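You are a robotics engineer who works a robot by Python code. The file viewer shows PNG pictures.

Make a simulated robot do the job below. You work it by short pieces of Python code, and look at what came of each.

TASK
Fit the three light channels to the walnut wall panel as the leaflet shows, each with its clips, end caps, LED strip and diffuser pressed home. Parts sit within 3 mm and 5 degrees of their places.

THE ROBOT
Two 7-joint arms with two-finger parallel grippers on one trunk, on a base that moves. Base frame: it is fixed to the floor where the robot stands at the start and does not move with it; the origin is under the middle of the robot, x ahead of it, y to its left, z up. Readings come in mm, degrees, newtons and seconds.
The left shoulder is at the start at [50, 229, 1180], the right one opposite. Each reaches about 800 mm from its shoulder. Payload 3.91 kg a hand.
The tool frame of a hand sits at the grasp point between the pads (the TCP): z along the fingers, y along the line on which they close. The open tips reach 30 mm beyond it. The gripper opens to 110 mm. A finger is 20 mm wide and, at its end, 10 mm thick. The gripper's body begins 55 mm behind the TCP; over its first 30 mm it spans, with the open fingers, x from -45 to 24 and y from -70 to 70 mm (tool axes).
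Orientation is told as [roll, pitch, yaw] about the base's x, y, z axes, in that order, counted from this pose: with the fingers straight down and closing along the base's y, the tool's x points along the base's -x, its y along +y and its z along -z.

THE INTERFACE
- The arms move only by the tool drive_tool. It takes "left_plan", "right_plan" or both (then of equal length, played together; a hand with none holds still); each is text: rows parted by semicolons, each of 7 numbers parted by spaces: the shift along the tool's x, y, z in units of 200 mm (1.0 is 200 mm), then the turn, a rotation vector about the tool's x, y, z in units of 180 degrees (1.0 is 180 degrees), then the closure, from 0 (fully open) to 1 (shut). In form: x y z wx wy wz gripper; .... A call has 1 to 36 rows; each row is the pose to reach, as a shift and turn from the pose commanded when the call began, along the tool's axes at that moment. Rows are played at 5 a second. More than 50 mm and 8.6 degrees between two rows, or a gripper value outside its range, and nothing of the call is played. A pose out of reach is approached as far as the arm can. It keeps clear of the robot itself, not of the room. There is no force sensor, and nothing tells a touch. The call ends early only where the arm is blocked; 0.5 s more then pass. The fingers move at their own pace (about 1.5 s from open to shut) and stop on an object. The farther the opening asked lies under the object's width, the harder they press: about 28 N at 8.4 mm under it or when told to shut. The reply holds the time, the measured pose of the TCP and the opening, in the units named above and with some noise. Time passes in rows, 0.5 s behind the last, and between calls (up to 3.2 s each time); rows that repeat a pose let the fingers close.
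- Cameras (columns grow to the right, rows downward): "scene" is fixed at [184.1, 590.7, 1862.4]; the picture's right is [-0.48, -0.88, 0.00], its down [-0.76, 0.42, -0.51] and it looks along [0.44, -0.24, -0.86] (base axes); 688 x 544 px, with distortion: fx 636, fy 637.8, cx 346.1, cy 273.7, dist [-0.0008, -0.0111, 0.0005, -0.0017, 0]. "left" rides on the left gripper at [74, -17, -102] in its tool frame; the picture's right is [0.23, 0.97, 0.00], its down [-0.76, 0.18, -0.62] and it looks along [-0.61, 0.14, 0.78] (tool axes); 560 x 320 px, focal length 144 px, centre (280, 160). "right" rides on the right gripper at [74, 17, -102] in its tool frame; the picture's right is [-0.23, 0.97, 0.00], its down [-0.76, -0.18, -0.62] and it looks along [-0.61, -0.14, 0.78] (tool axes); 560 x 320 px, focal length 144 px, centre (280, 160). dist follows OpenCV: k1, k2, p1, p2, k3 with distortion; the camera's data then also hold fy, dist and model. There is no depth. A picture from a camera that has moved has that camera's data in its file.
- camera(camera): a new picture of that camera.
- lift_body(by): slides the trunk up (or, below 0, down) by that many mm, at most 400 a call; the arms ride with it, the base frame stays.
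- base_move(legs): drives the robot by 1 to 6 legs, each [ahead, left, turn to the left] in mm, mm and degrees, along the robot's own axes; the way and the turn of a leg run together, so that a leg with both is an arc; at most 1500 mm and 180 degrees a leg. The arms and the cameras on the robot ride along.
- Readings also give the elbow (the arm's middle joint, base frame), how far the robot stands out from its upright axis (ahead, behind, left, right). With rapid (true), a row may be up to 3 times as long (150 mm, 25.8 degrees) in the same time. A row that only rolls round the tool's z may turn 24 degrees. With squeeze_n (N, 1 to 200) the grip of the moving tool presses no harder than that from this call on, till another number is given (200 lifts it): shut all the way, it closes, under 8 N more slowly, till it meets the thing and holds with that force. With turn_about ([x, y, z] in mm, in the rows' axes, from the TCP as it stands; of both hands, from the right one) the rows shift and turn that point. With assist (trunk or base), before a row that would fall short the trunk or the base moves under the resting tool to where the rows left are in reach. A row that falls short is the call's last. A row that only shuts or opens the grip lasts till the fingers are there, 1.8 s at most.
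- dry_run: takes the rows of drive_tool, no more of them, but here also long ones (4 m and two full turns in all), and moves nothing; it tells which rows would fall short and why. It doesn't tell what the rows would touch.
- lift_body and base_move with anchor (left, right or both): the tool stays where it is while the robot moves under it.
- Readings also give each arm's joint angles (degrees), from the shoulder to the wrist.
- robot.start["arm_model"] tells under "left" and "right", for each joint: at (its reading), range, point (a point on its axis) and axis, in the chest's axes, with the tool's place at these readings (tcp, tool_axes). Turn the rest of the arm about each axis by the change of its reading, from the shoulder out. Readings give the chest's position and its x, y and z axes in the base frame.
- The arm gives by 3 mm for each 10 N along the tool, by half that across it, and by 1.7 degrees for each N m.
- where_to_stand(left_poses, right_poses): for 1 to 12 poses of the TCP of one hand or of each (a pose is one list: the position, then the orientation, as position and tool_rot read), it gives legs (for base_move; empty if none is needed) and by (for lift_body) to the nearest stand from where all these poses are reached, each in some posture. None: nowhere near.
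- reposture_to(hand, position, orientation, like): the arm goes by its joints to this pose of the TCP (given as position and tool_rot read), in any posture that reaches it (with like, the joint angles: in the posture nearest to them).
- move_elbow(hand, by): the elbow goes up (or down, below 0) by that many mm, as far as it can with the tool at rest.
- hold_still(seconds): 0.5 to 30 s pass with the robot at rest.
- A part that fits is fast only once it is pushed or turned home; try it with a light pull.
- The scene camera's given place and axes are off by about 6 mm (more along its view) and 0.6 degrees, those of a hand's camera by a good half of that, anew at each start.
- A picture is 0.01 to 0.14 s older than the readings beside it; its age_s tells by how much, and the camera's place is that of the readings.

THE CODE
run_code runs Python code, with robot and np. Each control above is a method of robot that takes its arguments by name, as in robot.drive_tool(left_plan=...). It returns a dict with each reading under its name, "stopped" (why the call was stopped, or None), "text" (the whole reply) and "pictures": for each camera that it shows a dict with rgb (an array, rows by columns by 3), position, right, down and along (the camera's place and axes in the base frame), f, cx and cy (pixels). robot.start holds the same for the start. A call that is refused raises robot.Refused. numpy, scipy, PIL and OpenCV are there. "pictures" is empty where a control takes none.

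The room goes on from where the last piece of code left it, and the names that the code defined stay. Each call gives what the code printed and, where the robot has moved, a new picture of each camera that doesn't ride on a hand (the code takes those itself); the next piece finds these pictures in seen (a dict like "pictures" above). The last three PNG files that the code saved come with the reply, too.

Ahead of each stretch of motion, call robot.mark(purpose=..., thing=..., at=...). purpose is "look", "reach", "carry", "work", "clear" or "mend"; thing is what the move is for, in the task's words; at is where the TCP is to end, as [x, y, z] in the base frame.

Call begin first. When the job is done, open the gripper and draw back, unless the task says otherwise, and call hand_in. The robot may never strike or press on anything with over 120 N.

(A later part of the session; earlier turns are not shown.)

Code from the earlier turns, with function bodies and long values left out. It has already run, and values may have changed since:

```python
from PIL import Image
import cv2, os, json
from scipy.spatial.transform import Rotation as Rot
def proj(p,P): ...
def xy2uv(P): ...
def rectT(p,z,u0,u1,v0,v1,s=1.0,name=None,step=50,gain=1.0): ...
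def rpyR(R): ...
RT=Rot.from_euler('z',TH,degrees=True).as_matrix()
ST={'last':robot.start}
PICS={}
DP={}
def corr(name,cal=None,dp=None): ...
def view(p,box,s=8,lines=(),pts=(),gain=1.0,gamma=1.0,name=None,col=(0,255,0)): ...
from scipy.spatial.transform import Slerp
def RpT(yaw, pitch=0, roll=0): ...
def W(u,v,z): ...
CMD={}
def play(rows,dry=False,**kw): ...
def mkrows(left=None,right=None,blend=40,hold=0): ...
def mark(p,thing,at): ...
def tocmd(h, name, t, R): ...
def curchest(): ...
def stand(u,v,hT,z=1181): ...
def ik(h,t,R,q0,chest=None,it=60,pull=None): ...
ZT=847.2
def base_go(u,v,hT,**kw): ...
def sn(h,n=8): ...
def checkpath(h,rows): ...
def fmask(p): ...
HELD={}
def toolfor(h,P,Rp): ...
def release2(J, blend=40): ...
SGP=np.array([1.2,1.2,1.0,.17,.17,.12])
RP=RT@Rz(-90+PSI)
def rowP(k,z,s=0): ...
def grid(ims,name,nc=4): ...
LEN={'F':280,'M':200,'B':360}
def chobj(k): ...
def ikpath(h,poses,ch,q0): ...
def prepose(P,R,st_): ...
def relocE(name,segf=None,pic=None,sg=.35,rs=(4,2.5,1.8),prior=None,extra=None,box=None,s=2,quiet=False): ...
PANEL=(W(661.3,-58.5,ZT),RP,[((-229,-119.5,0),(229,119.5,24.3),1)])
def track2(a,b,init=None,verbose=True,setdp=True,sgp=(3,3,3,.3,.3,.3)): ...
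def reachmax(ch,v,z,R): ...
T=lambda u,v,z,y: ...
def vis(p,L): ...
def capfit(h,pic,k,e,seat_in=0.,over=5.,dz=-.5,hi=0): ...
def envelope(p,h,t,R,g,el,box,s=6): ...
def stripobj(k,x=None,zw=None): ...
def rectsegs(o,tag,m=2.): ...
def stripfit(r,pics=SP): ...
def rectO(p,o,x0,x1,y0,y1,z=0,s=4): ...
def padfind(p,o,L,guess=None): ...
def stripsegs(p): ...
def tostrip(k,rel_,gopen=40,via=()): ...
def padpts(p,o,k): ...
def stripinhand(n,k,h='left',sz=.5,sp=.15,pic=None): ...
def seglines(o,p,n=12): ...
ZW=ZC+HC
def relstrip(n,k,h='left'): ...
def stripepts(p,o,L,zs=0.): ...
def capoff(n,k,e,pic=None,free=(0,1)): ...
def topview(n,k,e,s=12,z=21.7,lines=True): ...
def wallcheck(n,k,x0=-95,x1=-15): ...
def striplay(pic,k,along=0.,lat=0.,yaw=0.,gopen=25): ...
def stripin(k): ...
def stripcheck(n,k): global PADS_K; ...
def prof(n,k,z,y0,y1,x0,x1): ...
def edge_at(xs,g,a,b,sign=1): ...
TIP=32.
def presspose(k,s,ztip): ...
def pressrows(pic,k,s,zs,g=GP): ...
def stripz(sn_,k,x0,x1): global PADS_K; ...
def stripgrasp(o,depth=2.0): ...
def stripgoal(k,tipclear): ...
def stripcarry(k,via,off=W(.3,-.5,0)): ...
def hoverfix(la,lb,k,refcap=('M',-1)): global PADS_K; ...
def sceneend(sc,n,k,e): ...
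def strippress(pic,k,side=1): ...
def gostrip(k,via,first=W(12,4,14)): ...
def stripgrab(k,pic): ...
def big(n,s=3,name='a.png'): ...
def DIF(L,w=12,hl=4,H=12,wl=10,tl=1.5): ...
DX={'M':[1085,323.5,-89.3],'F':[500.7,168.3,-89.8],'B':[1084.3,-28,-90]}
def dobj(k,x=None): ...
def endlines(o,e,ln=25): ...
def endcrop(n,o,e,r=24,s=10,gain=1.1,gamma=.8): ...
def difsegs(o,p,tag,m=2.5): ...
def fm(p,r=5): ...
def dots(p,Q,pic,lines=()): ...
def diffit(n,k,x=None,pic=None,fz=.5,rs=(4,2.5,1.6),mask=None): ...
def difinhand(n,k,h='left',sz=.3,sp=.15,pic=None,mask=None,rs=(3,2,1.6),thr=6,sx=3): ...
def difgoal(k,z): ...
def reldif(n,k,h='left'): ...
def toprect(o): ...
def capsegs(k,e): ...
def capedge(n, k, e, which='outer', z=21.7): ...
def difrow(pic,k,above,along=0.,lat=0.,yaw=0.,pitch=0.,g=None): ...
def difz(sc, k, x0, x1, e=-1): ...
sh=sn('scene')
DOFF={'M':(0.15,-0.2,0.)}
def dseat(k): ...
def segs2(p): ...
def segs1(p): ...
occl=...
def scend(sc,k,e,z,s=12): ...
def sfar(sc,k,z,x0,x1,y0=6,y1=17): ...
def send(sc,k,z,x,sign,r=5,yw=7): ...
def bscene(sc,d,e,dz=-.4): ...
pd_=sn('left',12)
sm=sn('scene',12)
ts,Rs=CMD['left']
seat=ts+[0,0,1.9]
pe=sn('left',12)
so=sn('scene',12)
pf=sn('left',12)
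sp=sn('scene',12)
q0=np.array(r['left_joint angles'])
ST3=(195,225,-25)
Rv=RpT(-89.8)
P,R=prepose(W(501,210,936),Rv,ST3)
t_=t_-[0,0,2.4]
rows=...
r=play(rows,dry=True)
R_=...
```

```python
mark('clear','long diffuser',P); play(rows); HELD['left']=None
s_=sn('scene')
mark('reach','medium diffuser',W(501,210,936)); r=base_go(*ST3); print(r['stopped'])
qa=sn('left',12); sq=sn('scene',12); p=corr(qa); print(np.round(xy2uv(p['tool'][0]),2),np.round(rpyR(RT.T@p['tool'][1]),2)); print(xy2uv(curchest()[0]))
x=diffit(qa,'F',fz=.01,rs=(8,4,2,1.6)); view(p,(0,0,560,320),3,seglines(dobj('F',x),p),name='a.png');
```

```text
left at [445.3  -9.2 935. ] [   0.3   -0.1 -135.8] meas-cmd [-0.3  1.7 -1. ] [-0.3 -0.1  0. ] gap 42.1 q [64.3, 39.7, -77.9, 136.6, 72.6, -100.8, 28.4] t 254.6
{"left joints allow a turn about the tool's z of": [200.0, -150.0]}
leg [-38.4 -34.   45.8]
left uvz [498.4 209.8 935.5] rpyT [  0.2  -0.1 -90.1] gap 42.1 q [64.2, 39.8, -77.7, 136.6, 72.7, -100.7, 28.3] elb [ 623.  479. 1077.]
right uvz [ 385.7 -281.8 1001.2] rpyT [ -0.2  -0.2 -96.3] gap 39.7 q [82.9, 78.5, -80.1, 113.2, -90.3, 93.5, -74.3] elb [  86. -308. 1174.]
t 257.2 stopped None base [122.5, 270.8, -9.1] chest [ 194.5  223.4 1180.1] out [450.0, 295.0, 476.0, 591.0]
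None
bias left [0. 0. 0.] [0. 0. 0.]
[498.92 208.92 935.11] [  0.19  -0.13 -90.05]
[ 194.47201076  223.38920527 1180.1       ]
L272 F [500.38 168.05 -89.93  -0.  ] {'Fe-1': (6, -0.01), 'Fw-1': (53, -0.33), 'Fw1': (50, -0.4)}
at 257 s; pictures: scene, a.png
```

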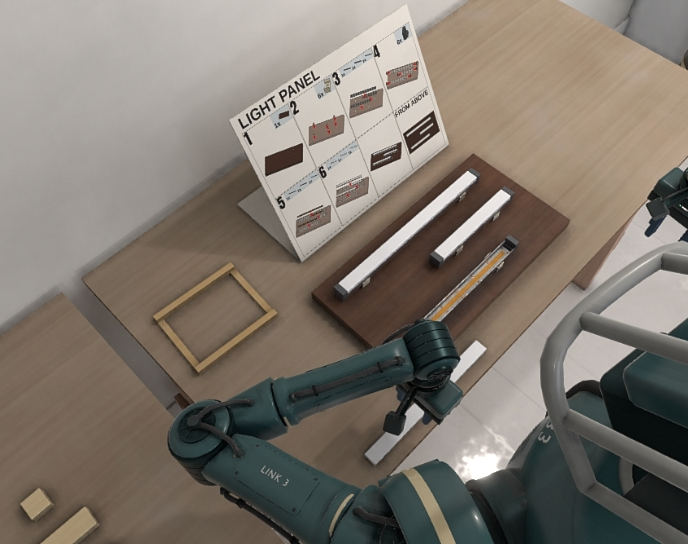

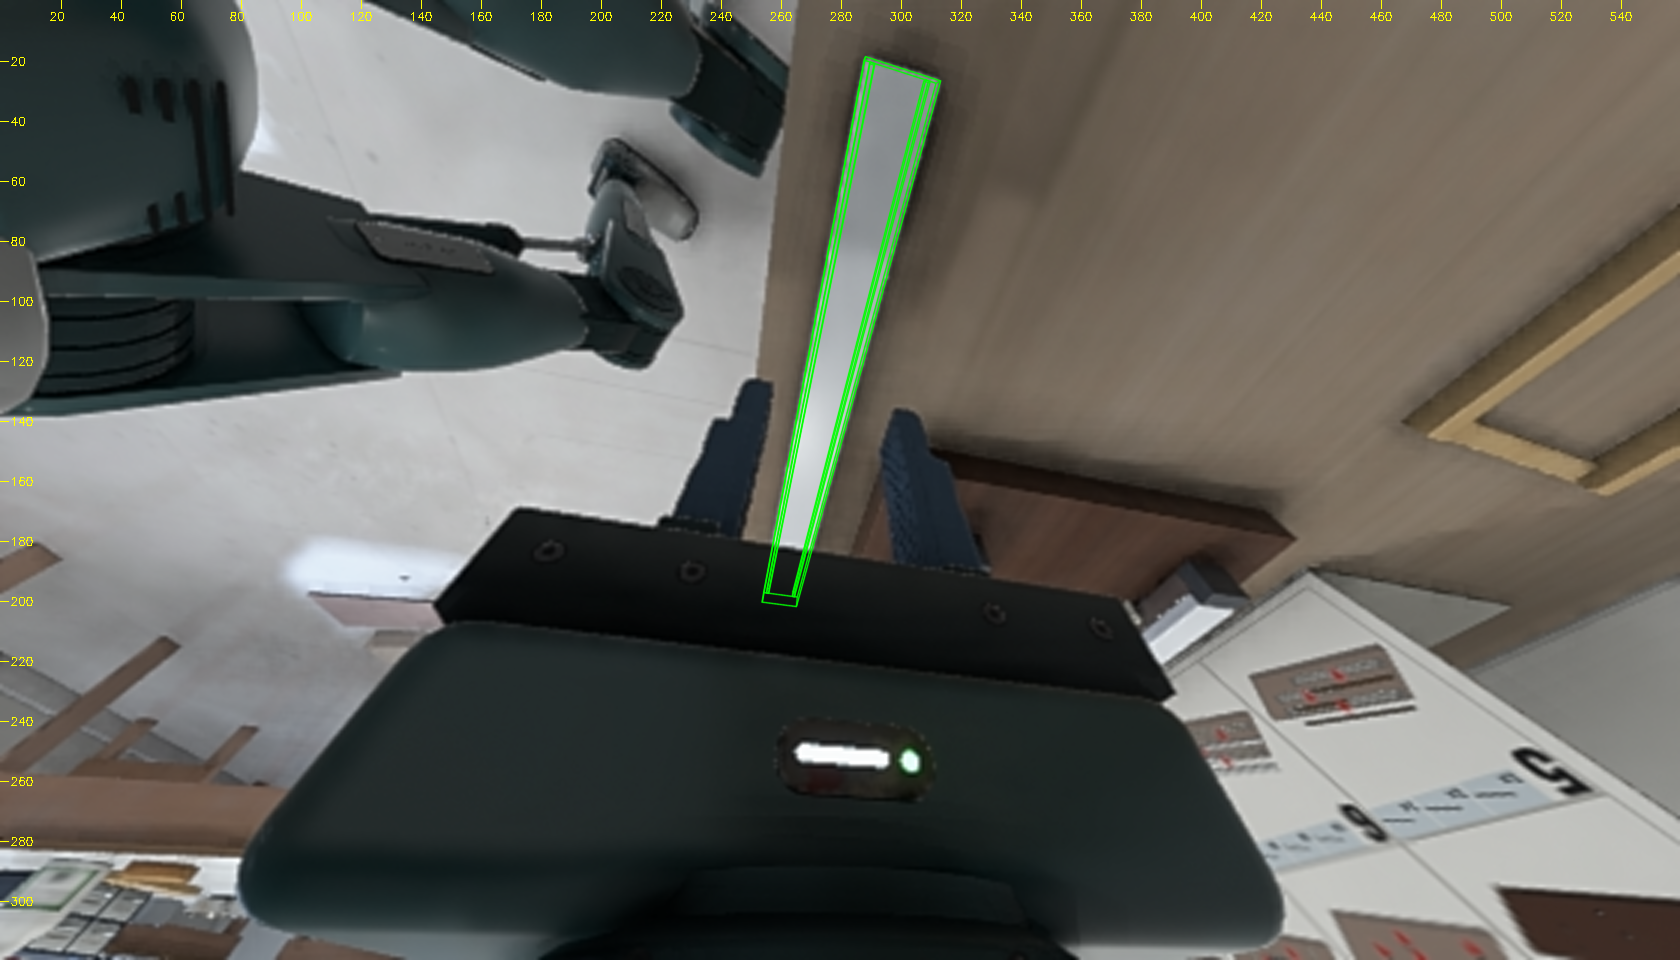

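```python
o=PANEL; lo,hi,_=o[2][0]; print([np.round(xy2uv(o[0]+o[1]@[x,y,hi[2]]),1) for x in(lo[0],hi[0]) for y in(lo[1],hi[1])])
view(p,(270,130,440,200),8,seglines(PANEL,p),name='a.png',gain=1.4)
rectT(corr(sq),872,460,620,0,330,4,name='b.png',step=20,gain=1.3)
print('B',sfar(sq,'B',899.5,-170,-150),sfar(sq,'B',899.5,-60,-40),sfar(sq,'B',899.5,140,168),send(sq,'B',899.5,-179,1),send(sq,'B',899.3,-190,1,4),send(sq,'B',899.5,179,-1))
grid([scend(sq,'B',e,899.3) for e in(-1,1)],'c.png',2)
```

```text
[array([539.4, 169.2, 871.5]), array([778.4, 171.7, 871.5]), array([ 544.2, -288.7,  871.5]), array([ 783.2, -286.2,  871.5])]
B 11.95 11.79 11.47 0.33 0.26 -0.18
at 257 s; pictures: a.png, b.png, c.png
```

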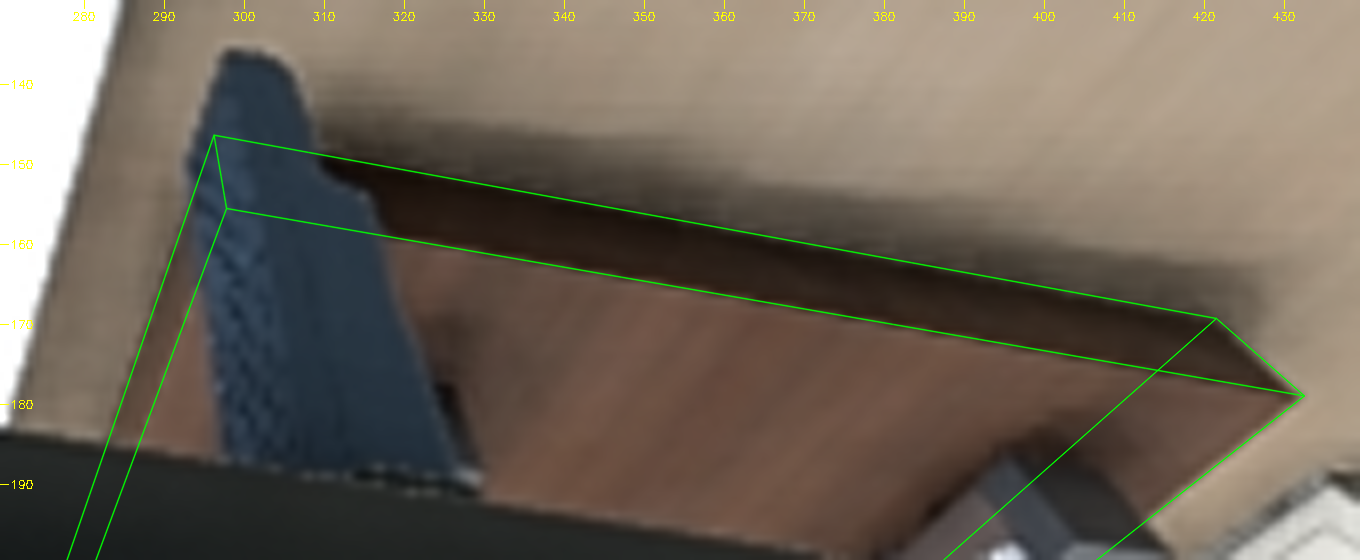

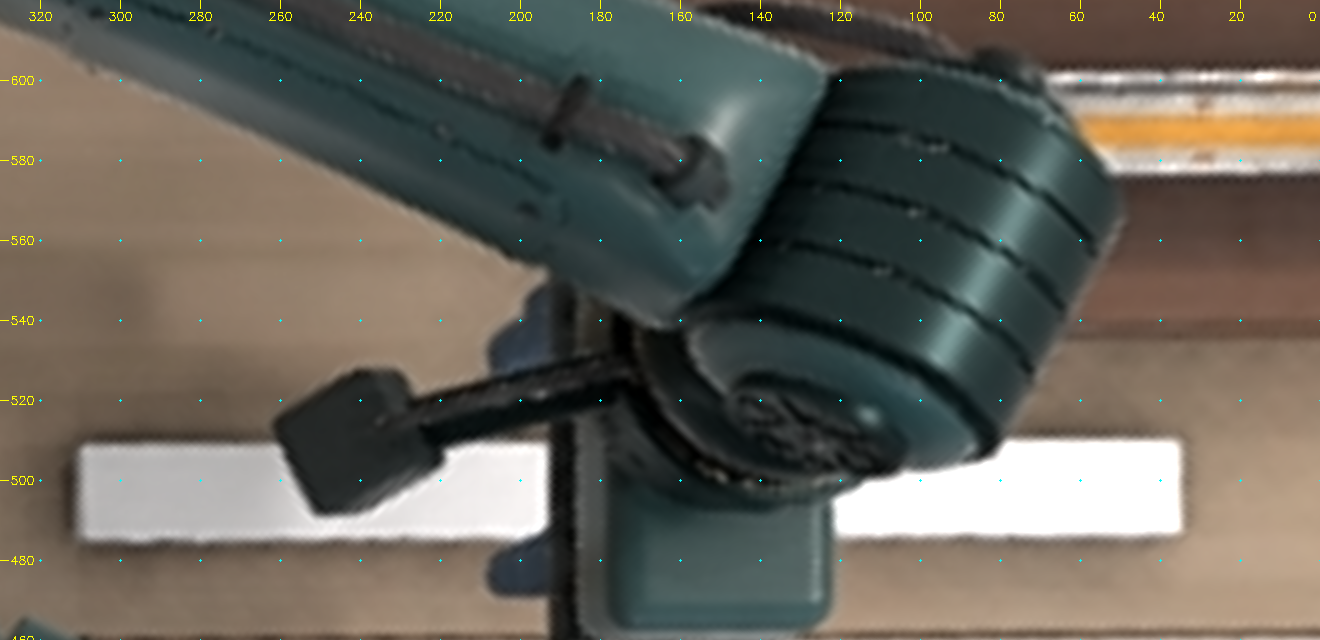

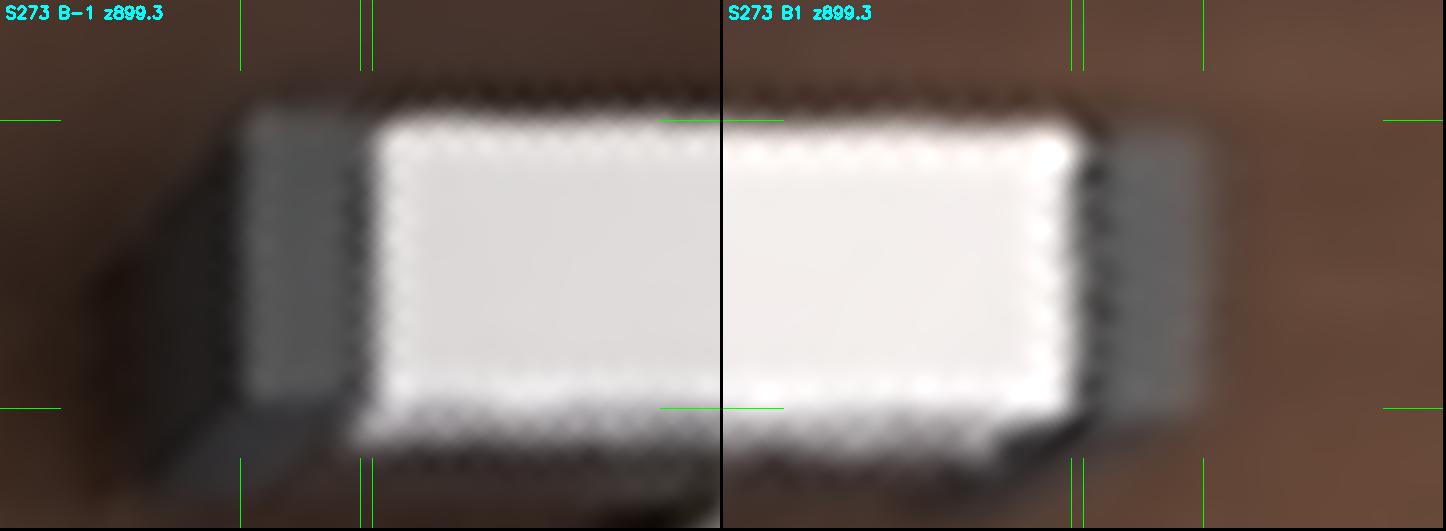

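```python
DX['F']=[500.38,168.2,-89.93]; Pg=W(500.38,168.2,ZT+5.6+TIP); Rg=RpT(-89.93); tg,Rc=tocmd('left',qa,Pg,Rg); print(xy2uv(tg))
rows=mkrows(left=[(tg+W(0,2,20),Rc,36,28),(tg,Rc,36,10)],blend=14); checkpath('left',rows['left']); print(len(rows['left']))
mark('reach','medium diffuser',Pg); play(rows)
qb=sn('left',12); DP[qb]=np.zeros(6); print(np.round(xy2uv(corr(qb)['tool'][0]),2)); track2(qa,qb); p=corr(qb); print(np.round(xy2uv(p['tool'][0]),2),np.round(rpyR(RT.T@p['tool'][1]),2)); x=diffit(qb,'F',fz=.01); big(qb)
```

```text
[500.38 168.2  884.8 ]
left path clearance {'leaf': 304, 'wall': 450, 'low': 8} ik err 0.0 q end [ 70.  33. -93. 127.  68. -89.  30.]
5
left at [501.1 168.5 884.7] [  0.1   0.  -89.9] meas-cmd [ 0.7  0.3 -0.1] [ 0.  -0.1  0. ] gap 36.5 q [60.3, 32.6, -83.3, 126.8, 64.1, -96.8, 26.3] t 258.5
{"left joints allow a turn about the tool's z of": [210.0, -150.0]}
bias left [ 0.44  0.44 -0.28] [-0.01 -0.08  0.  ]
[500.82 168.64 884.52]
 track L272 -> L274 n 37 med 0.44 moved [  0.22 -38.92 -50.58] cmd [  1.46 -40.72 -50.31] rot [ 0.46 -0.02 -0.03]
[499.14 169.99 884.53] [  0.21   0.33 -90.08]
L274 F [499.66 168.2  -90.03  -0.  ] {'Fw-1': (41, -0.27), 'Fw1': (35, -0.35)}
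at 259 s; pictures: scene, a.png
```

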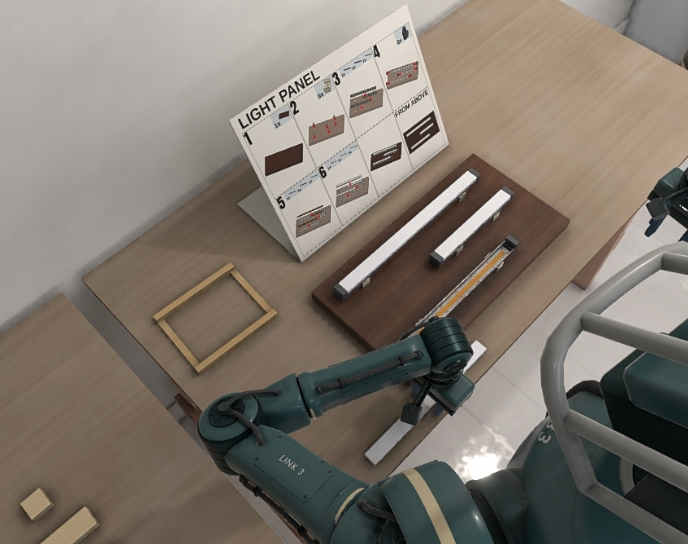

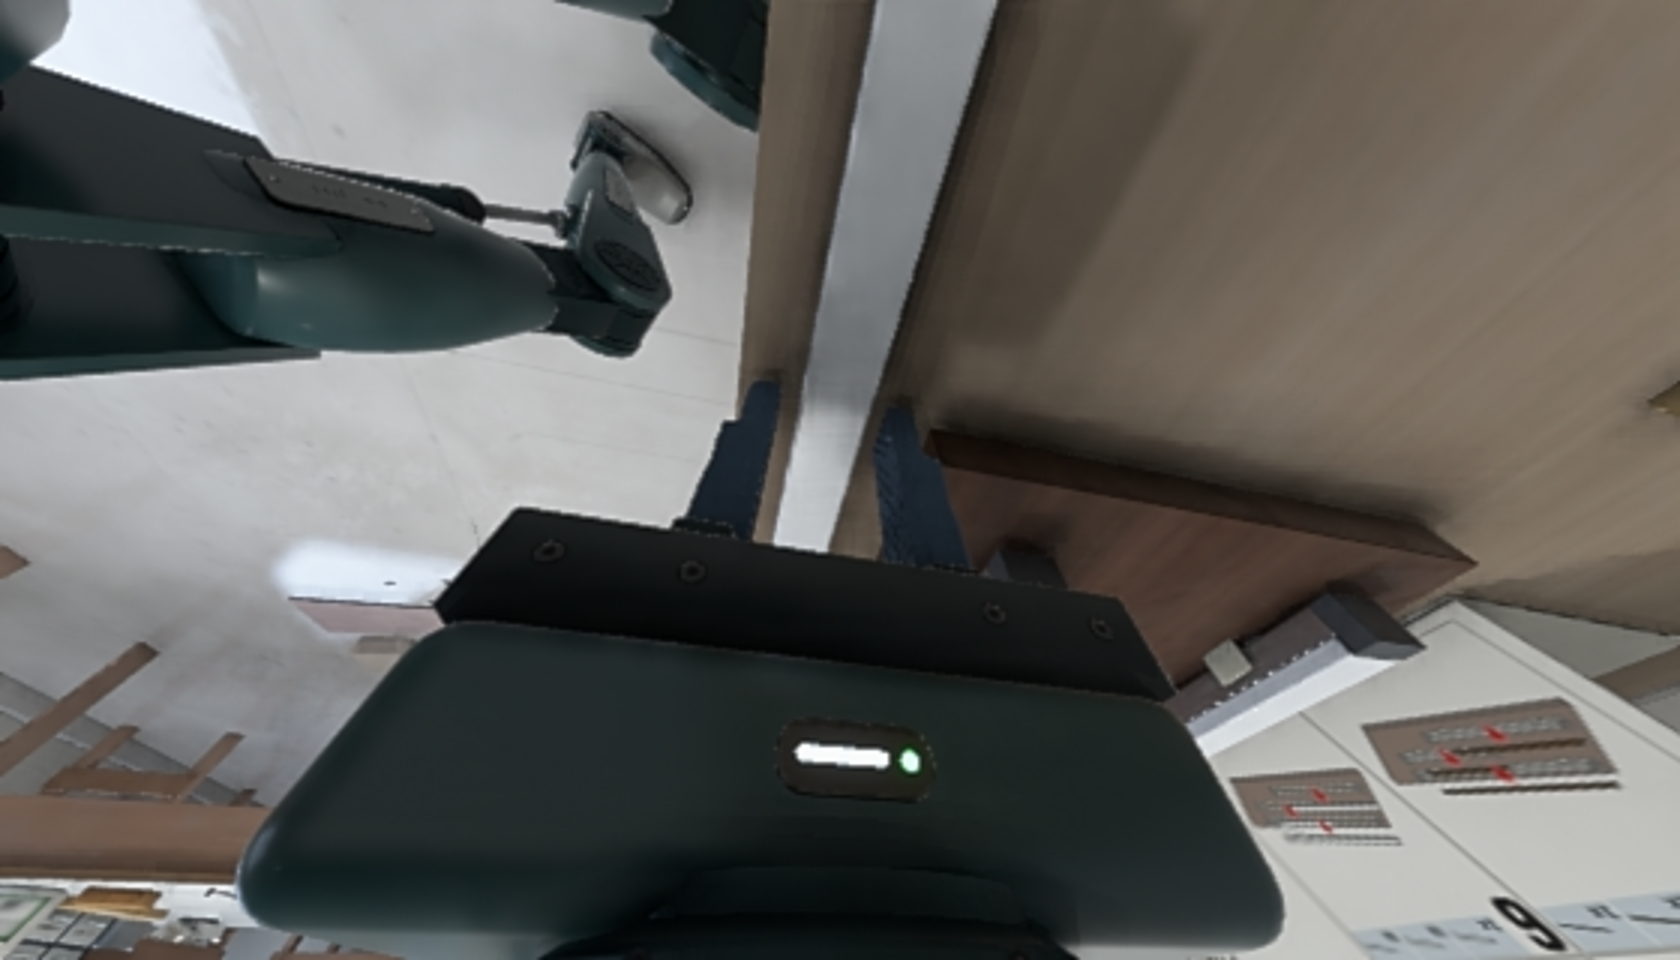

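```python
play({'left':[(tg,Rc,24),(tg,Rc,12)]})
qc=sn('left',12); sr=sn('scene',12); DP[qc]=np.zeros(6); DP[qb]=np.zeros(6); p=corr(qc); print(np.round(xy2uv(p['tool'][0]),2),np.round(rpyR(RT.T@p['tool'][1]),2))
def pedge(n,y0,y1):
    o=PANEL; lo,hi,_=o[2][0]; im,ok,xs,ys=rectO(corr(n),o,lo[0]-6,lo[0]+6,y0,y1,hi[2],8); g=im[...,0].mean(0); d=np.gradient(g); w=np.clip(d-.4*d.max(),0,None); return round(float(xs@w/w.sum()-lo[0]),2),ok.all()
print(PANEL[2]); 
for n in (qa,qb,qc): print(n,[pedge(n,a,b) for a,b in((-75,-45),(-30,0),(30,70))])
x=diffit(qc,'F',fz=.01); o=dobj('F',x); t,R=p['tool']; HELD['left']=(R.T@(o[0]-t),R.T@o[1],o[2]); HELD['left']=difinhand(qc,'F',sx=.01); HF1=HELD['left']
tl,Rl=toolfor('left',*difgoal('F',904.)); print(xy2uv(tl),rpyR(RT.T@Rl))
t0_=CMD['left'][0]
rows=mkrows(left=[(t0_+W(0,-1,26),None,None,14),(t0_+W(8,-25,68),Rl,None,30),(tl+W(-8,20,20),Rl,None,40),(tl+W(0,0,9),Rl,None,22),(tl,Rl,None,9)],blend=30)
checkpath('left',rows['left']); print(len(rows['left'])); r=play(rows,dry=True)
for t,R,g in rows['left']: print(np.round(xy2uv(t+R@HELD['left'][0])),end=' ')
```

```text
left at [501.1 168.6 884.7] [  0.1  -0.1 -89.9] meas-cmd [ 0.8  0.4 -0.1] [-0.1 -0.1  0. ] gap 22.9 q [60.3, 32.6, -83.3, 126.8, 64.1, -96.7, 26.3] t 259.5
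{"left joints allow a turn about the tool's z of": [210.0, -150.0]}
bias left [ 0.42  0.49 -0.24] [-0.07 -0.08 -0.  ]
[500.8  168.69 884.56] [  0.08  -0.07 -89.93]
[((-229, -119.5, 0), (229, 119.5, 24.3), 1)]
L272 [(-0.07, np.True_), (0.11, np.True_), (0.56, np.True_)]
L274 [(0.35, np.True_), (0.48, np.True_), (0.85, np.True_)]
L275 [(0.45, np.True_), (0.62, np.True_), (0.96, np.True_)]
L275 F [500.46 168.23 -90.15  -0.  ] {'Fw-1': (21, -0.31), 'Fw1': (28, -0.22)}
L275 in hand [-0.42 -0.25 37.37] rot [0.08 0.07 0.12] chg [-0.    0.14  0.01 -0.   -0.01 -0.1  -0.01] {'Fw-1': (29, 0.01), 'Fw1': (41, 0.01)} rms 0.12
[585.53023714  -9.24051167 941.36637548] [  0.08277236  -0.06633282 -89.27538652]
left path clearance {'leaf': 250, 'wall': 441, 'low': 15} ik err 0.0 q end [ 82.   6. -88.  81.  82. -89.  11.]
11
every row is in reach
[500. 168. 854.] [500. 167. 867.] [503. 159. 886.] [508. 144. 908.] [523. 115. 917.] [540.  83. 919.] [556.  50. 921.] [573.  18. 923.] [583.  -3. 917.] [585. -10. 908.] [585. -10. 904.]
at 260 s; pictures: scene
```

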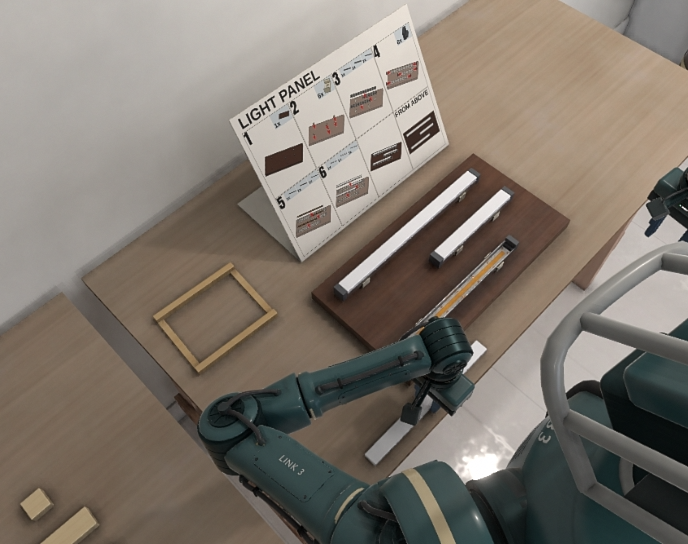

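```python
ti,Ri,bx=HELD['left']; HELD['left']=(ti+[-.45,0,0],Ri,bx)
mark('carry','medium diffuser',tl); play(rows)
ra=sn('left',12); ss=sn('scene',12); DP[ra]=np.zeros(6)
relocE(ra,pic='a.png',box=(200,0,560,240),s=4,prior=SGP*np.array([2,2,1,1,1,2]),segf=segs2); D1=DP[ra].copy()
HELD['left']=difinhand(ra,'F',sx=.01,thr=8); reldif(ra,'F')
im,ok,xs,ys=rectO(corr(ss),(rowP('F',915.7),RP,None),-190,190,-30,30,0,4.5); Image.fromarray(np.clip(im,0,255).astype(np.uint8)).save('b.png')
for n in [k for k in PICS if k[0]=='L' and k[1:].isdigit() and 210<int(k[1:])<220]:
    t,R=corr(n)['tool']; print(n,np.round(xy2uv(t),1),np.round(DP.get(n,np.zeros(6)),2), capedge(n,'M',-1))
```

```text
left at [585.4  -8.2 942.4] [  0.1  -0.3 -89.4] meas-cmd [-0.1  1.   1. ] [-0.2 -0.  -0.1] gap 22.9 q [75.4, 5.3, -79.9, 81.4, 74.1, -96.1, 9.8] t 262.0
{"left joints allow a turn about the tool's z of": [180.0, -170.0]}
bias left [ 0.37 -0.06  1.36] [-0.17 -0.07 -0.14]
L277 tool [585.81  -9.3  942.15] [  0.08  -0.31 -89.24] dp [-0.09  0.   -0.57 -0.08  0.06  0.18  0.14] {'Bdw-1': (41, -0.06), 'Bdw1': (42, -0.03), 'Mdw1': (8, -0.09)}
L277 in hand [-0.87 -0.4  37.38] rot [0.08 0.04 0.16] chg [ 0.   -0.15  0.01 -0.   -0.02  0.03  0.16] {'Fw-1': (29, -0.02), 'Fw1': (41, 0.03)} rms 0.08
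L277 diffuser: right 0.67 far 0.13 above seat 17.28 rot [ 0.01 -0.27  0.01]
L211 [866.9 267.7 888.8] [-1.13 -0.46 -0.34 -0.   -0.06  0.16] None
L212 [586.1 -10.  926.1] [ 0.33 -0.02 -0.65 -0.04  0.02  0.21] 0.3
L214 [585.   -8.9 925.6] [ 0.54  0.7   0.9  -0.08 -0.01  0.29] 0.3
L216 [603.3  -9.1 913.7] [-0.15  0.97 -1.47 -0.08 -0.16  0.23] -0.28
L218 [603.4  -9.3 937. ] [ 0.19 -0.33 -0.88 -0.02 -0.11  0.25] 0.02
at 262 s; pictures: scene, a.png, b.png
```

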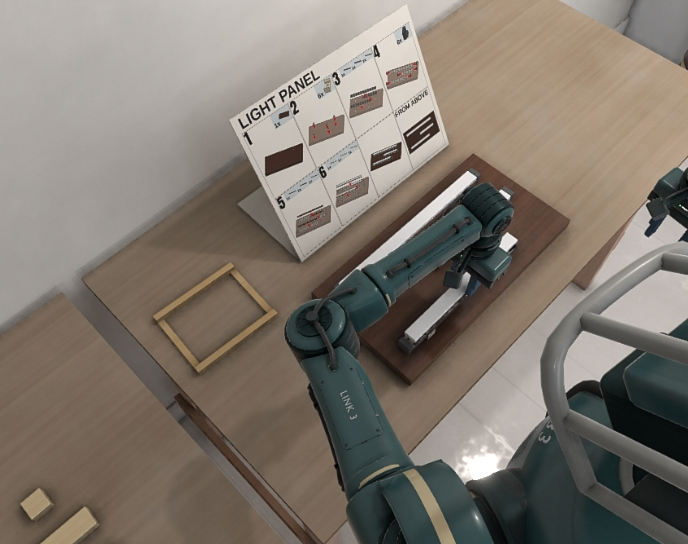

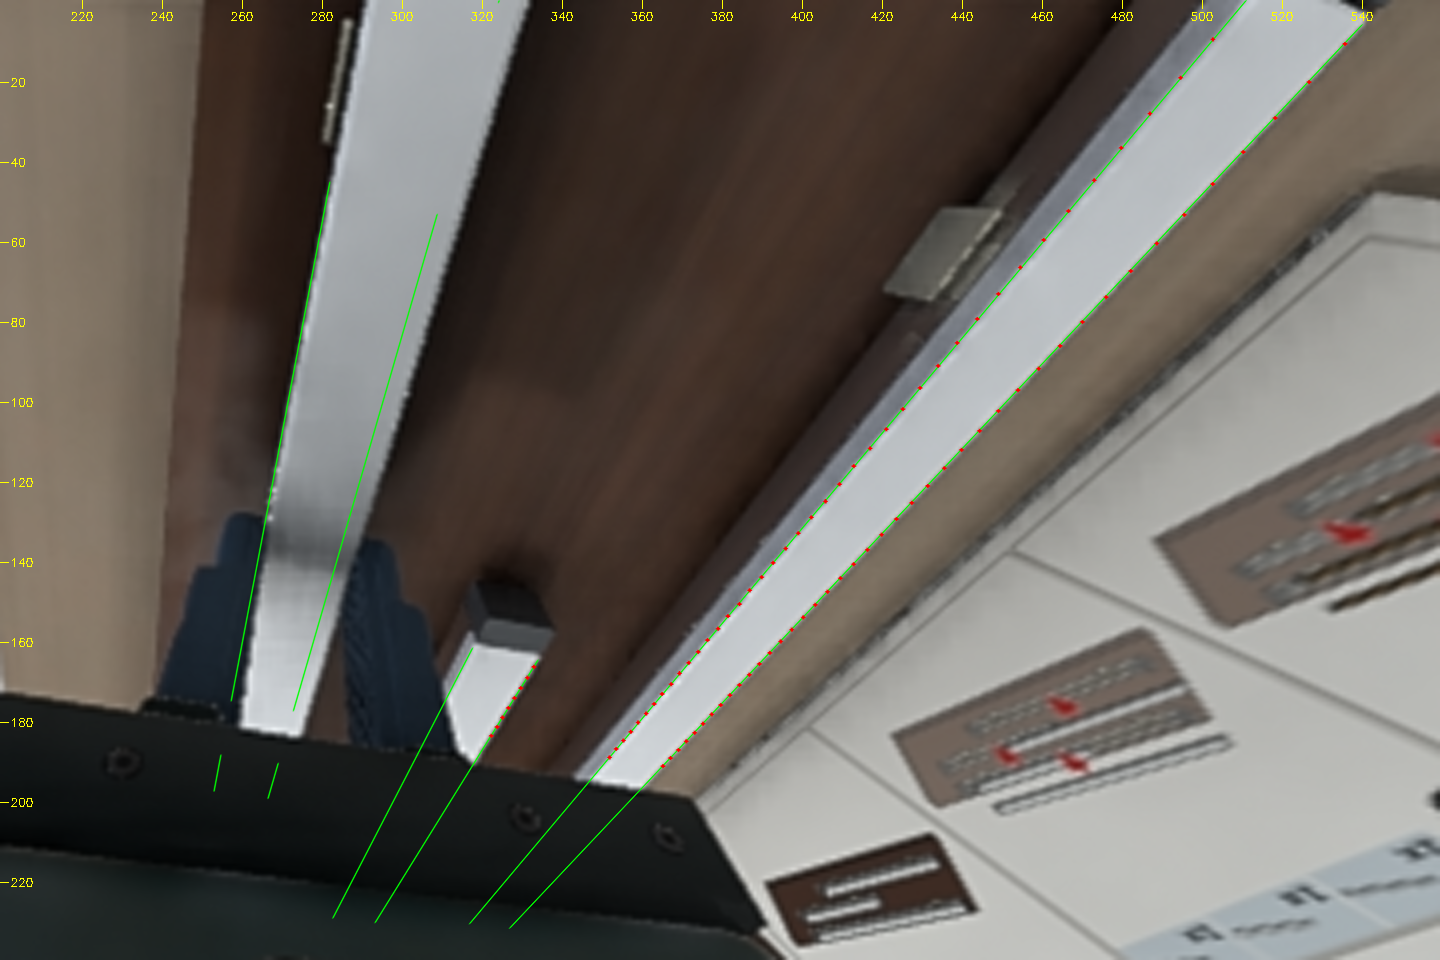

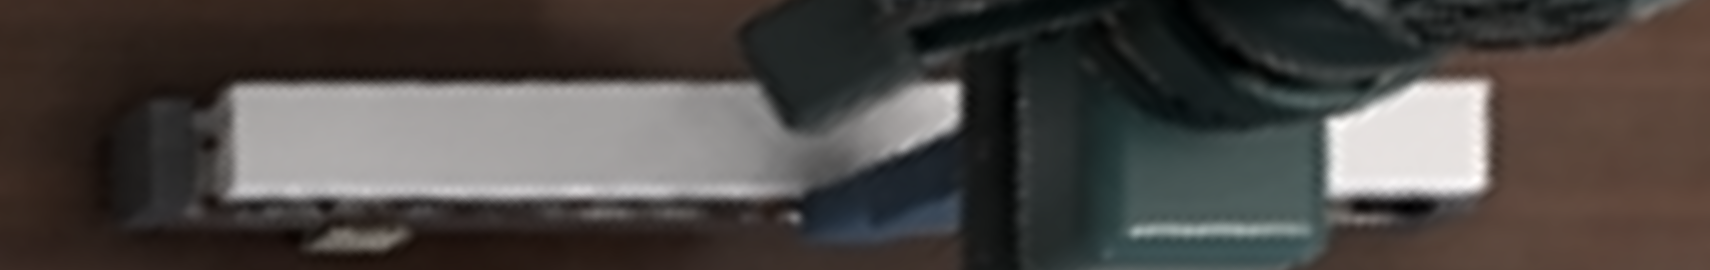

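```python
def trackmask(ref,n,rows=(('M',-97,22),('B',-177,22),('F',-140,40))):
    global occl
    _o=occl
    def oc(p):
        m=cv2.dilate(fmask(p),np.ones((5,5),np.uint8))
        for k,x0,zt in rows:
            o=chobj(k); xs=np.linspace(x0,LEN[k]/2,14)
            for a_,b_ in zip(xs[:-1],xs[1:]):
                cs=np.array([[x,y,z] for x in(a_,b_) for y in(-12,12) for z in(8,zt)])@o[1].T+o[0]
                if ((cs-p['position'])@p['along']).min()>15: cv2.fillConvexPoly(m,cv2.convexHull(np.int32(np.clip(proj(p,cs),-2000,2000))),1)
        return m
    occl=oc
    try: track2(ref,n,init=DP[n].copy())
    finally: occl=_o
Hs=HELD['left']
for ref in ('L214','L218'):
    HELD['left']=None; relocE(ref,prior=SGP*np.array([2,2,1,1,1,2])); HELD['left']=Hs; DP[ra]=D1.copy(); trackmask(ref,ra); print(np.round(xy2uv(corr(ra)['tool'][0]),2),'cap',capedge(ref,'M',-1),capedge(ra,'M',-1)); reldif(ra,'F')
XF=((-132,-118),(-65,-40),(-10,30),(40,65),(118,130))
print('F wall',[[sfar(s,'F',ZW,a,b,9.5,16) for a,b in XF] for s in(sr,sq,sh)])
print('F caps far',sfar(ss,'F',899.3,-149,-143,8,16),sfar(sr,'F',899.3,142,148,8,16),' B caps far',sfar(sq,'B',899.3,-189,-183,8,16),sfar(sq,'B',899.3,182,188,8,16),' M caps far',sfar(sq,'M',899.3,-109,-103,8,16),sfar(sq,'M',899.3,102,108,8,16))
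print('F dif',[sfar(ss,'F',916.2,a,b) for a,b in((-132,-118),(-65,-40),(122,135))],'ends',send(ss,'F',916.2,-139,1),send(ss,'F',916.2,139,-1))
print('F caps: left outer',send(ss,'F',899.3,-150,1,4),'right outer',send(sr,'F',899.3,150,-1,4),'inner',send(sr,'F',899.3,140,1,4))
for x in(-139,139): c=RP.T@(corr(ss)['position']-rowP('F',915,-x)); print('shift per mm z',-c[0]/c[2],-c[1]/c[2])
im,ok,xs,ys=rectO(corr(sr),(rowP('F',ZW),RP,None),-190,190,-30,30,0,4.5); Image.fromarray(np.clip(im,0,255).astype(np.uint8)).save('b.png')
```

```text
L214 tool [584.97  -9.43 925.63] [  0.3    0.12 -88.9 ] dp [ 0.71  0.    0.9  -0.08  0.01  0.29  0.18] {'Bw-1': (32, -0.05), 'Bw1': (33, 0.03), 'Fw-1': (13, -0.01), 'Fw1': (21, 0.07), 'Mw-1': (1, 0.45), 'Mw1': (5, -0.14)}
 track L214 -> L277 n 54 med 0.08 moved [ 0.73  0.43 17.8 ] cmd [ 0.1   0.34 15.26] rot [-0.47  0.28 -0.36]
[585.71  -9.   943.43] cap 0.82 0.83
L277 diffuser: right 0.39 far -0.01 above seat 18.56 rot [-0.06 -0.3  -0.02]
L218 tool [602.9   -8.93 937.78] [  0.29   0.11 -89.41] dp [-0.44 -0.   -0.08 -0.02  0.01  0.26  0.24] {'Bw-1': (35, -0.03), 'Bw1': (36, 0.05), 'Fw-1': (17, 0.0), 'Fw1': (16, 0.07), 'Mw1': (3, -0.09)}
 track L218 -> L277 n 72 med 0.06 moved [-17.87   0.32   5.99] cmd [-18.27   0.95   3.89] rot [-0.39  0.27  0.25]
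[585.03  -8.61 943.77] cap 0.07 0.42
L277 diffuser: right -0.05 far -0.69 above seat 18.90 rot [-0.06 -0.23  0.09]
F wall [[15.46, 12.08, 11.9, 11.73, 11.49], [15.78, 12.08, 11.9, 11.73, 11.48], [11.28, 12.74, 11.89, 11.72, 11.49]]
F caps far 12.36 10.84  B caps far 12.77 10.93  M caps far 11.35 11.1
F dif [11.42, 11.62, 11.71] ends 0.53 0.91
F caps: left outer -0.14 right outer 0.01 inner 0.06
shift per mm z 0.41020523804086473 0.25649214460775477
shift per mm z 0.7026977452613631 0.25649214460775466
at 262 s; pictures: b.png
```

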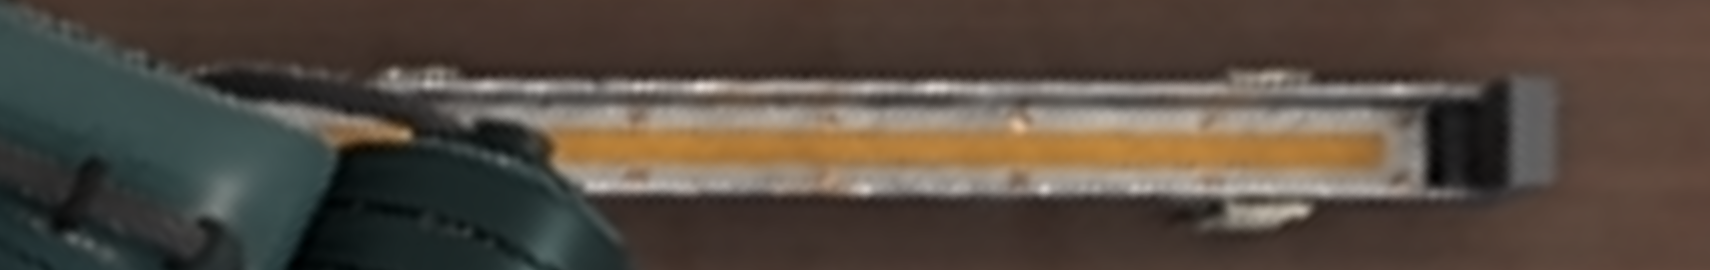

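```python
DP[ra]=D1.copy(); d,e=reldif(ra,'F'); DP[ra][:3]+=RP@(np.array([.55,-.15,17.7])-d); reldif(ra,'F')
mark('carry','medium diffuser',difrow(ra,'F',2)[0])
play({'left':[difrow(ra,'F',z,yaw=-.03,pitch=-.07) for z in (15,10.5,6.5)]})
rb=sn('left',12); st=sn('scene',12); DP[rb]=DP[ra].copy(); track2(ra,rb); HELD['left']=difinhand(rb,'F',sx=.01,thr=8); d,e=reldif(rb,'F')
def fscene(sc,d,e,dz=-.4):
    zf=lambda x:899.5+d[2]+dz-np.radians(e[1])*x; X=((-132,-118),(-65,-40),(122,135))
    df=np.array([sfar(sc,'F',zf((a+b)/2),a,b) for a,b in X])-[12.3,12.08,11.48]+.3; pf=np.polyfit([-125,-52,128],df,1)
    print(sc,'far',df.round(2),'centre %.2f yaw %.2f'%(pf[1],np.degrees(pf[0])),'ends',round(send(sc,'F',zf(-139),-139,1)+.14,2),round(send(sc,'F',zf(139),139,-1)-.06,2))
fscene(st,d,e)
```

```text
L277 diffuser: right 0.67 far 0.13 above seat 17.28 rot [ 0.01 -0.27  0.01]
L277 diffuser: right 0.55 far -0.15 above seat 17.70 rot [ 0.01 -0.27  0.01]
left at [584.9  -8.3 932.1] [  0.1  -0.3 -89.4] meas-cmd [-0.7  0.5  1.9] [-0.4 -0.  -0.1] gap 22.9 q [74.4, 5.4, -80.5, 81.1, 73.2, -95.0, 9.5] t 262.9
{"left joints allow a turn about the tool's z of": [180.0, -170.0]}
bias left [-0.6  -0.39  1.75] [-0.37 -0.04 -0.16]
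 track L277 -> L279 n 87 med 0.08 moved [  0.07   0.7  -11.52] cmd [  0.15   0.42 -11.2 ] rot [-0.02 -0.01  0.02]
L279 in hand [-0.87 -0.38 37.36] rot [0.08 0.04 0.16] chg [-0.    0.02 -0.01  0.01 -0.    0.01  0.17] {'Fw-1': (29, -0.03), 'Fw1': (41, 0.02)} rms 0.08
L279 diffuser: right -0.14 far -0.05 above seat 6.19 rot [ 0.01 -0.29  0.02]
S280 far [-0.52 -0.04  0.5 ] centre 0.04 yaw 0.22 ends -0.09 -0.41
at 263 s; pictures: scene
```

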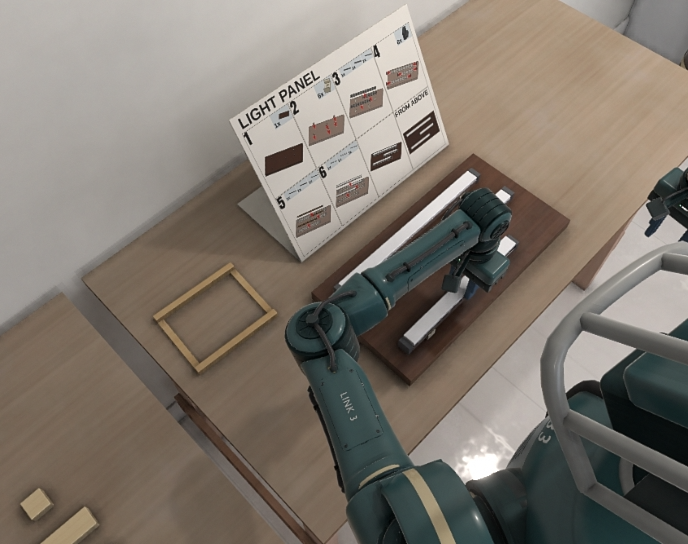

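```python
t0_,R0_=CMD['left']; mark('work','medium diffuser',t0_-[0,0,6])
play({'left':[(t0_+[0,0,-z],R0_,12) for z in (2,4.5,7.5)]})
rc=sn('left',12); su=sn('scene',12); DP[rc]=DP[rb].copy(); track2(rb,rc); HELD['left']=difinhand(rc,'F',sx=.01,thr=8); d,e=reldif(rc,'F'); fscene(su,[0,0,.4],[0,0,0])
grid([scend(su,'F',e_,899.3) for e_ in(-1,1)],'a.png',2)
```

```text
left at [585.4  -8.9 925.3] [  0.1  -0.2 -89.6] meas-cmd [-0.3 -0.1  2.6] [-0.3 -0.  -0.3] gap 22.9 q [73.8, 5.2, -80.9, 80.7, 72.7, -94.5, 9.1] t 264.0
{"left joints allow a turn about the tool's z of": [180.0, -170.0]}
bias left [ 0.3  -0.75  2.15] [-0.29  0.   -0.31]
 track L279 -> L281 n 86 med 0.06 moved [-0.09 -0.36 -6.84] cmd [ 0.   0.  -7.5] rot [ 0.01  0.   -0.22]
L281 in hand [-0.87 -0.35 37.36] rot [0.09 0.04 0.14] chg [-0.    0.03 -0.01  0.   -0.   -0.02  0.15] {'Fw-1': (29, -0.0), 'Fw1': (41, 0.02)} rms 0.08
L281 diffuser: right 0.22 far -0.12 above seat -0.64 rot [ 0.   -0.28 -0.19]
S282 far [-0.29 -0.19 -0.06] centre -0.17 yaw 0.05 ends 0.0 -0.55
at 264 s; pictures: scene, a.png
```

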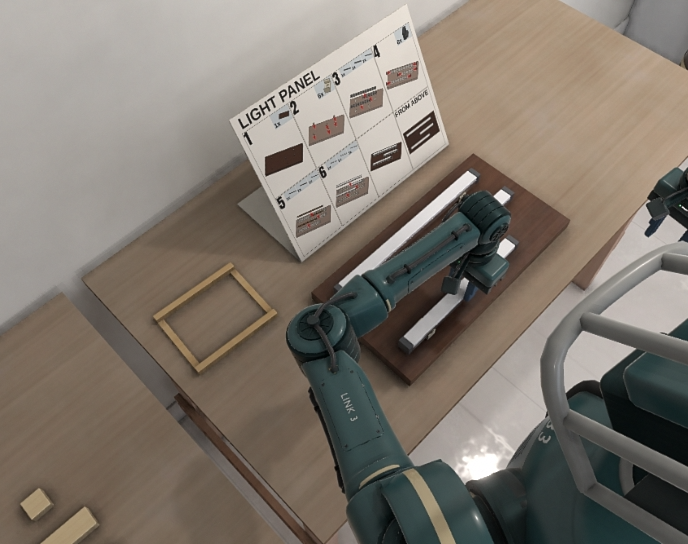

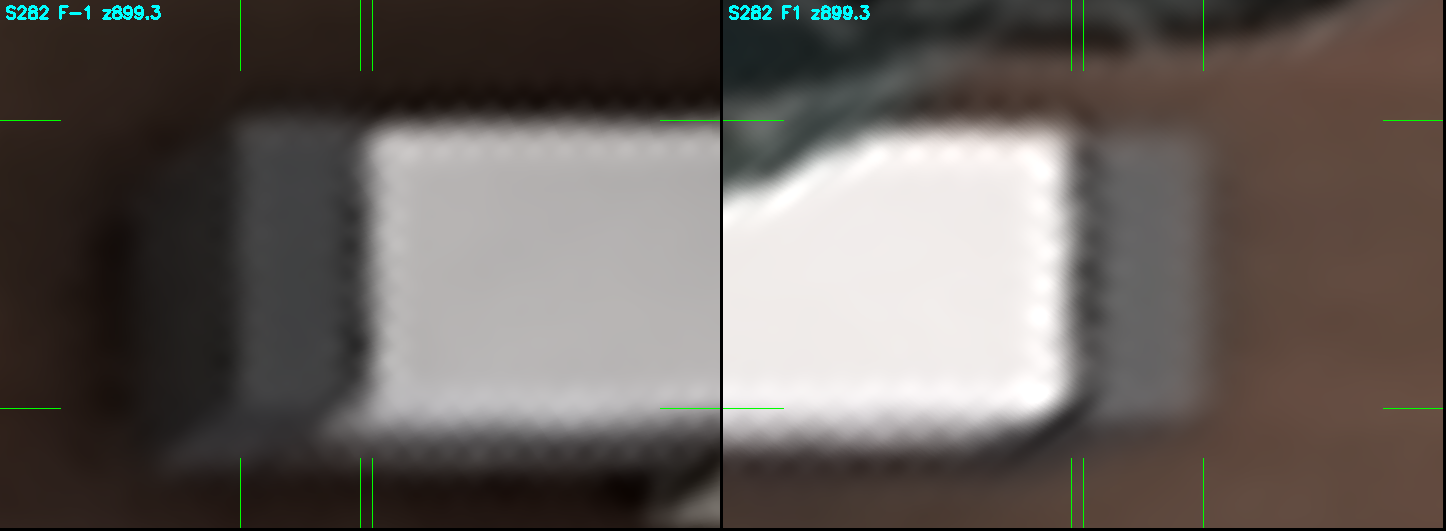

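```python
ts,Rs=CMD['left']; seat=ts+[0,0,1.3]
play({'left':[(seat-[0,0,z],Rs,12) for z in (7,11.5)]})
rd=sn('left',12); sv=sn('scene',12); DP[rd]=DP[rc].copy(); track2(rc,rd); d,e=reldif(rd,'F'); fscene(sv,[0,0,.4],[0,0,0])
play({'left':[(seat+[0,0,z],Rs,12) for z in (-1.5,2.4)]})
re_=sn('left',12); sw=sn('scene',12); DP[re_]=DP[rd].copy(); track2(rd,re_); d,e=reldif(re_,'F'); fscene(sw,[0,0,.4],[0,0,0])
```

```text
left at [585.3  -8.9 925.3] [  0.3  -0.2 -89.5] meas-cmd [-0.4 -0.1 12.8] [-0.3 -0.2 -0.2] gap 22.9 q [73.6, 5.1, -80.9, 80.4, 72.4, -94.4, 8.9] t 264.6
{"left joints allow a turn about the tool's z of": [180.0, -180.0]}
bias left [-0.74 -0.09 12.17] [-0.35 -0.22 -0.19]
 track L281 -> L283 n 78 med 0.03 moved [-0.08  0.09  0.  ] cmd [  0.    0.  -10.2] rot [-0.07 -0.14  0.06]
L283 diffuser: right 0.17 far -0.10 above seat -0.64 rot [ 0.14 -0.36 -0.12]
S284 far [-0.29 -0.23 -0.14] centre -0.21 yaw 0.03 ends 0.0 -0.51
left at [585.3  -8.9 925.3] [  0.2  -0.1 -89.5] meas-cmd [-0.4 -0.1 -1.1] [-0.2 -0.1 -0.2] gap 22.9 q [73.7, 5.3, -80.7, 80.9, 72.5, -94.6, 9.3] t 265.3
{"left joints allow a turn about the tool's z of": [180.0, -170.0]}
bias left [-0.74 -0.14 -1.75] [-0.27 -0.13 -0.17]
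 track L283 -> L285 n 75 med 0.03 moved [ 0.05 -0.07 -0.05] cmd [ 0.   0.  13.9] rot [0.05 0.03 0.06]
L285 diffuser: right 0.21 far -0.07 above seat -0.69 rot [ 0.11 -0.31 -0.06]
S286 far [-0.25 -0.16 -0.13] centre -0.17 yaw 0.02 ends 0.08 -0.59
at 265 s; pictures: scene
```

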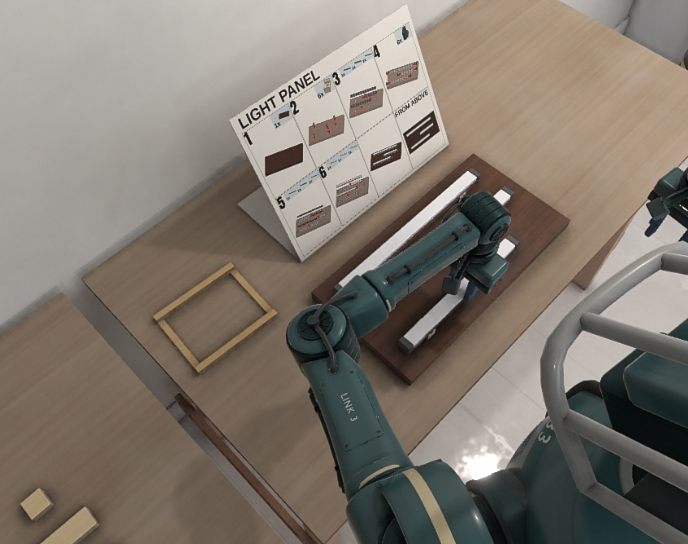

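```python
t_,R_=CMD['left']; t_=t_-[0,0,2.4]; Pe=W(600,300,1030)
rows=release2({'left':(t_,R_,40,[(t_+W(0,0,26),R_,None,20),(W(585,70,1005),RpT(-85),80),(Pe,RpT(-60),100,42)])},blend=50)
w=checkpath('left',rows['left']); print(len(rows['left'])); r=play(rows,dry=True); assert 'every row' in r['text'] and w['leaf']>60
mark('clear','medium diffuser',Pe); play(rows); HELD['left']=None; DONE_D=['M','B','F']
sx_=sn('scene',12); fl=sn('left',8); fr=sn('right',8)
im,ok,xs,ys=rectO(corr(sx_),(rowP('M',899.4),RP,None),-340,190,-140,140,0,3.4); Image.fromarray(np.clip(im*1.1,0,255).astype(np.uint8)).save('a.png')
grid([scend(sx_,k,e_,899.3,8) for k in 'BMF' for e_ in(-1,1)],'b.png',2)
view(corr(sx_),(220,0,470,270),6,name='c.png');
for k in 'BMF':
    L=LEN[k]/2; print(k,'gaps',round(1+send(sx_,k,899.5,-L+1,1)-send(sx_,k,899.3,-L-10,1,4),2),round(1-send(sx_,k,899.5,L-1,-1)+send(sx_,k,899.3,L+10,-1,4),2),'cap to cap',round(2*L+20+send(sx_,k,899.3,L+10,-1,4)-send(sx_,k,899.3,-L-10,1,4),2))
```

```text
left path clearance {'leaf': 233, 'wall': 437, 'low': 47} ik err 0.0 q end [100.  66. -93. 131.  98. -92.  31.]
13
every row is in reach
left at [ 598.4  301.9 1029.5] [  0.    0.2 -59.9] meas-cmd [-1.6  1.9 -0.5] [0.2 0.1 0.1] gap 100.1 q [79.8, 65.3, -70.2, 131.6, 94.0, -100.8, 31.3] t 268.9
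{"left joints allow a turn about the tool's z of": [200.0, -140.0]}
bias left [-1.23  1.38 -0.57] [0.13 0.13 0.13]
bias right [ 0.52  0.58 -0.  ] [ 0.   -0.01  0.05]
B gaps 1.73 1.52 cap to cap 380.76
M gaps 1.13 1.42 cap to cap 220.19
F gaps 1.12 1.5 cap to cap 300.17
at 269 s; pictures: scene, a.png, b.png, c.png
```

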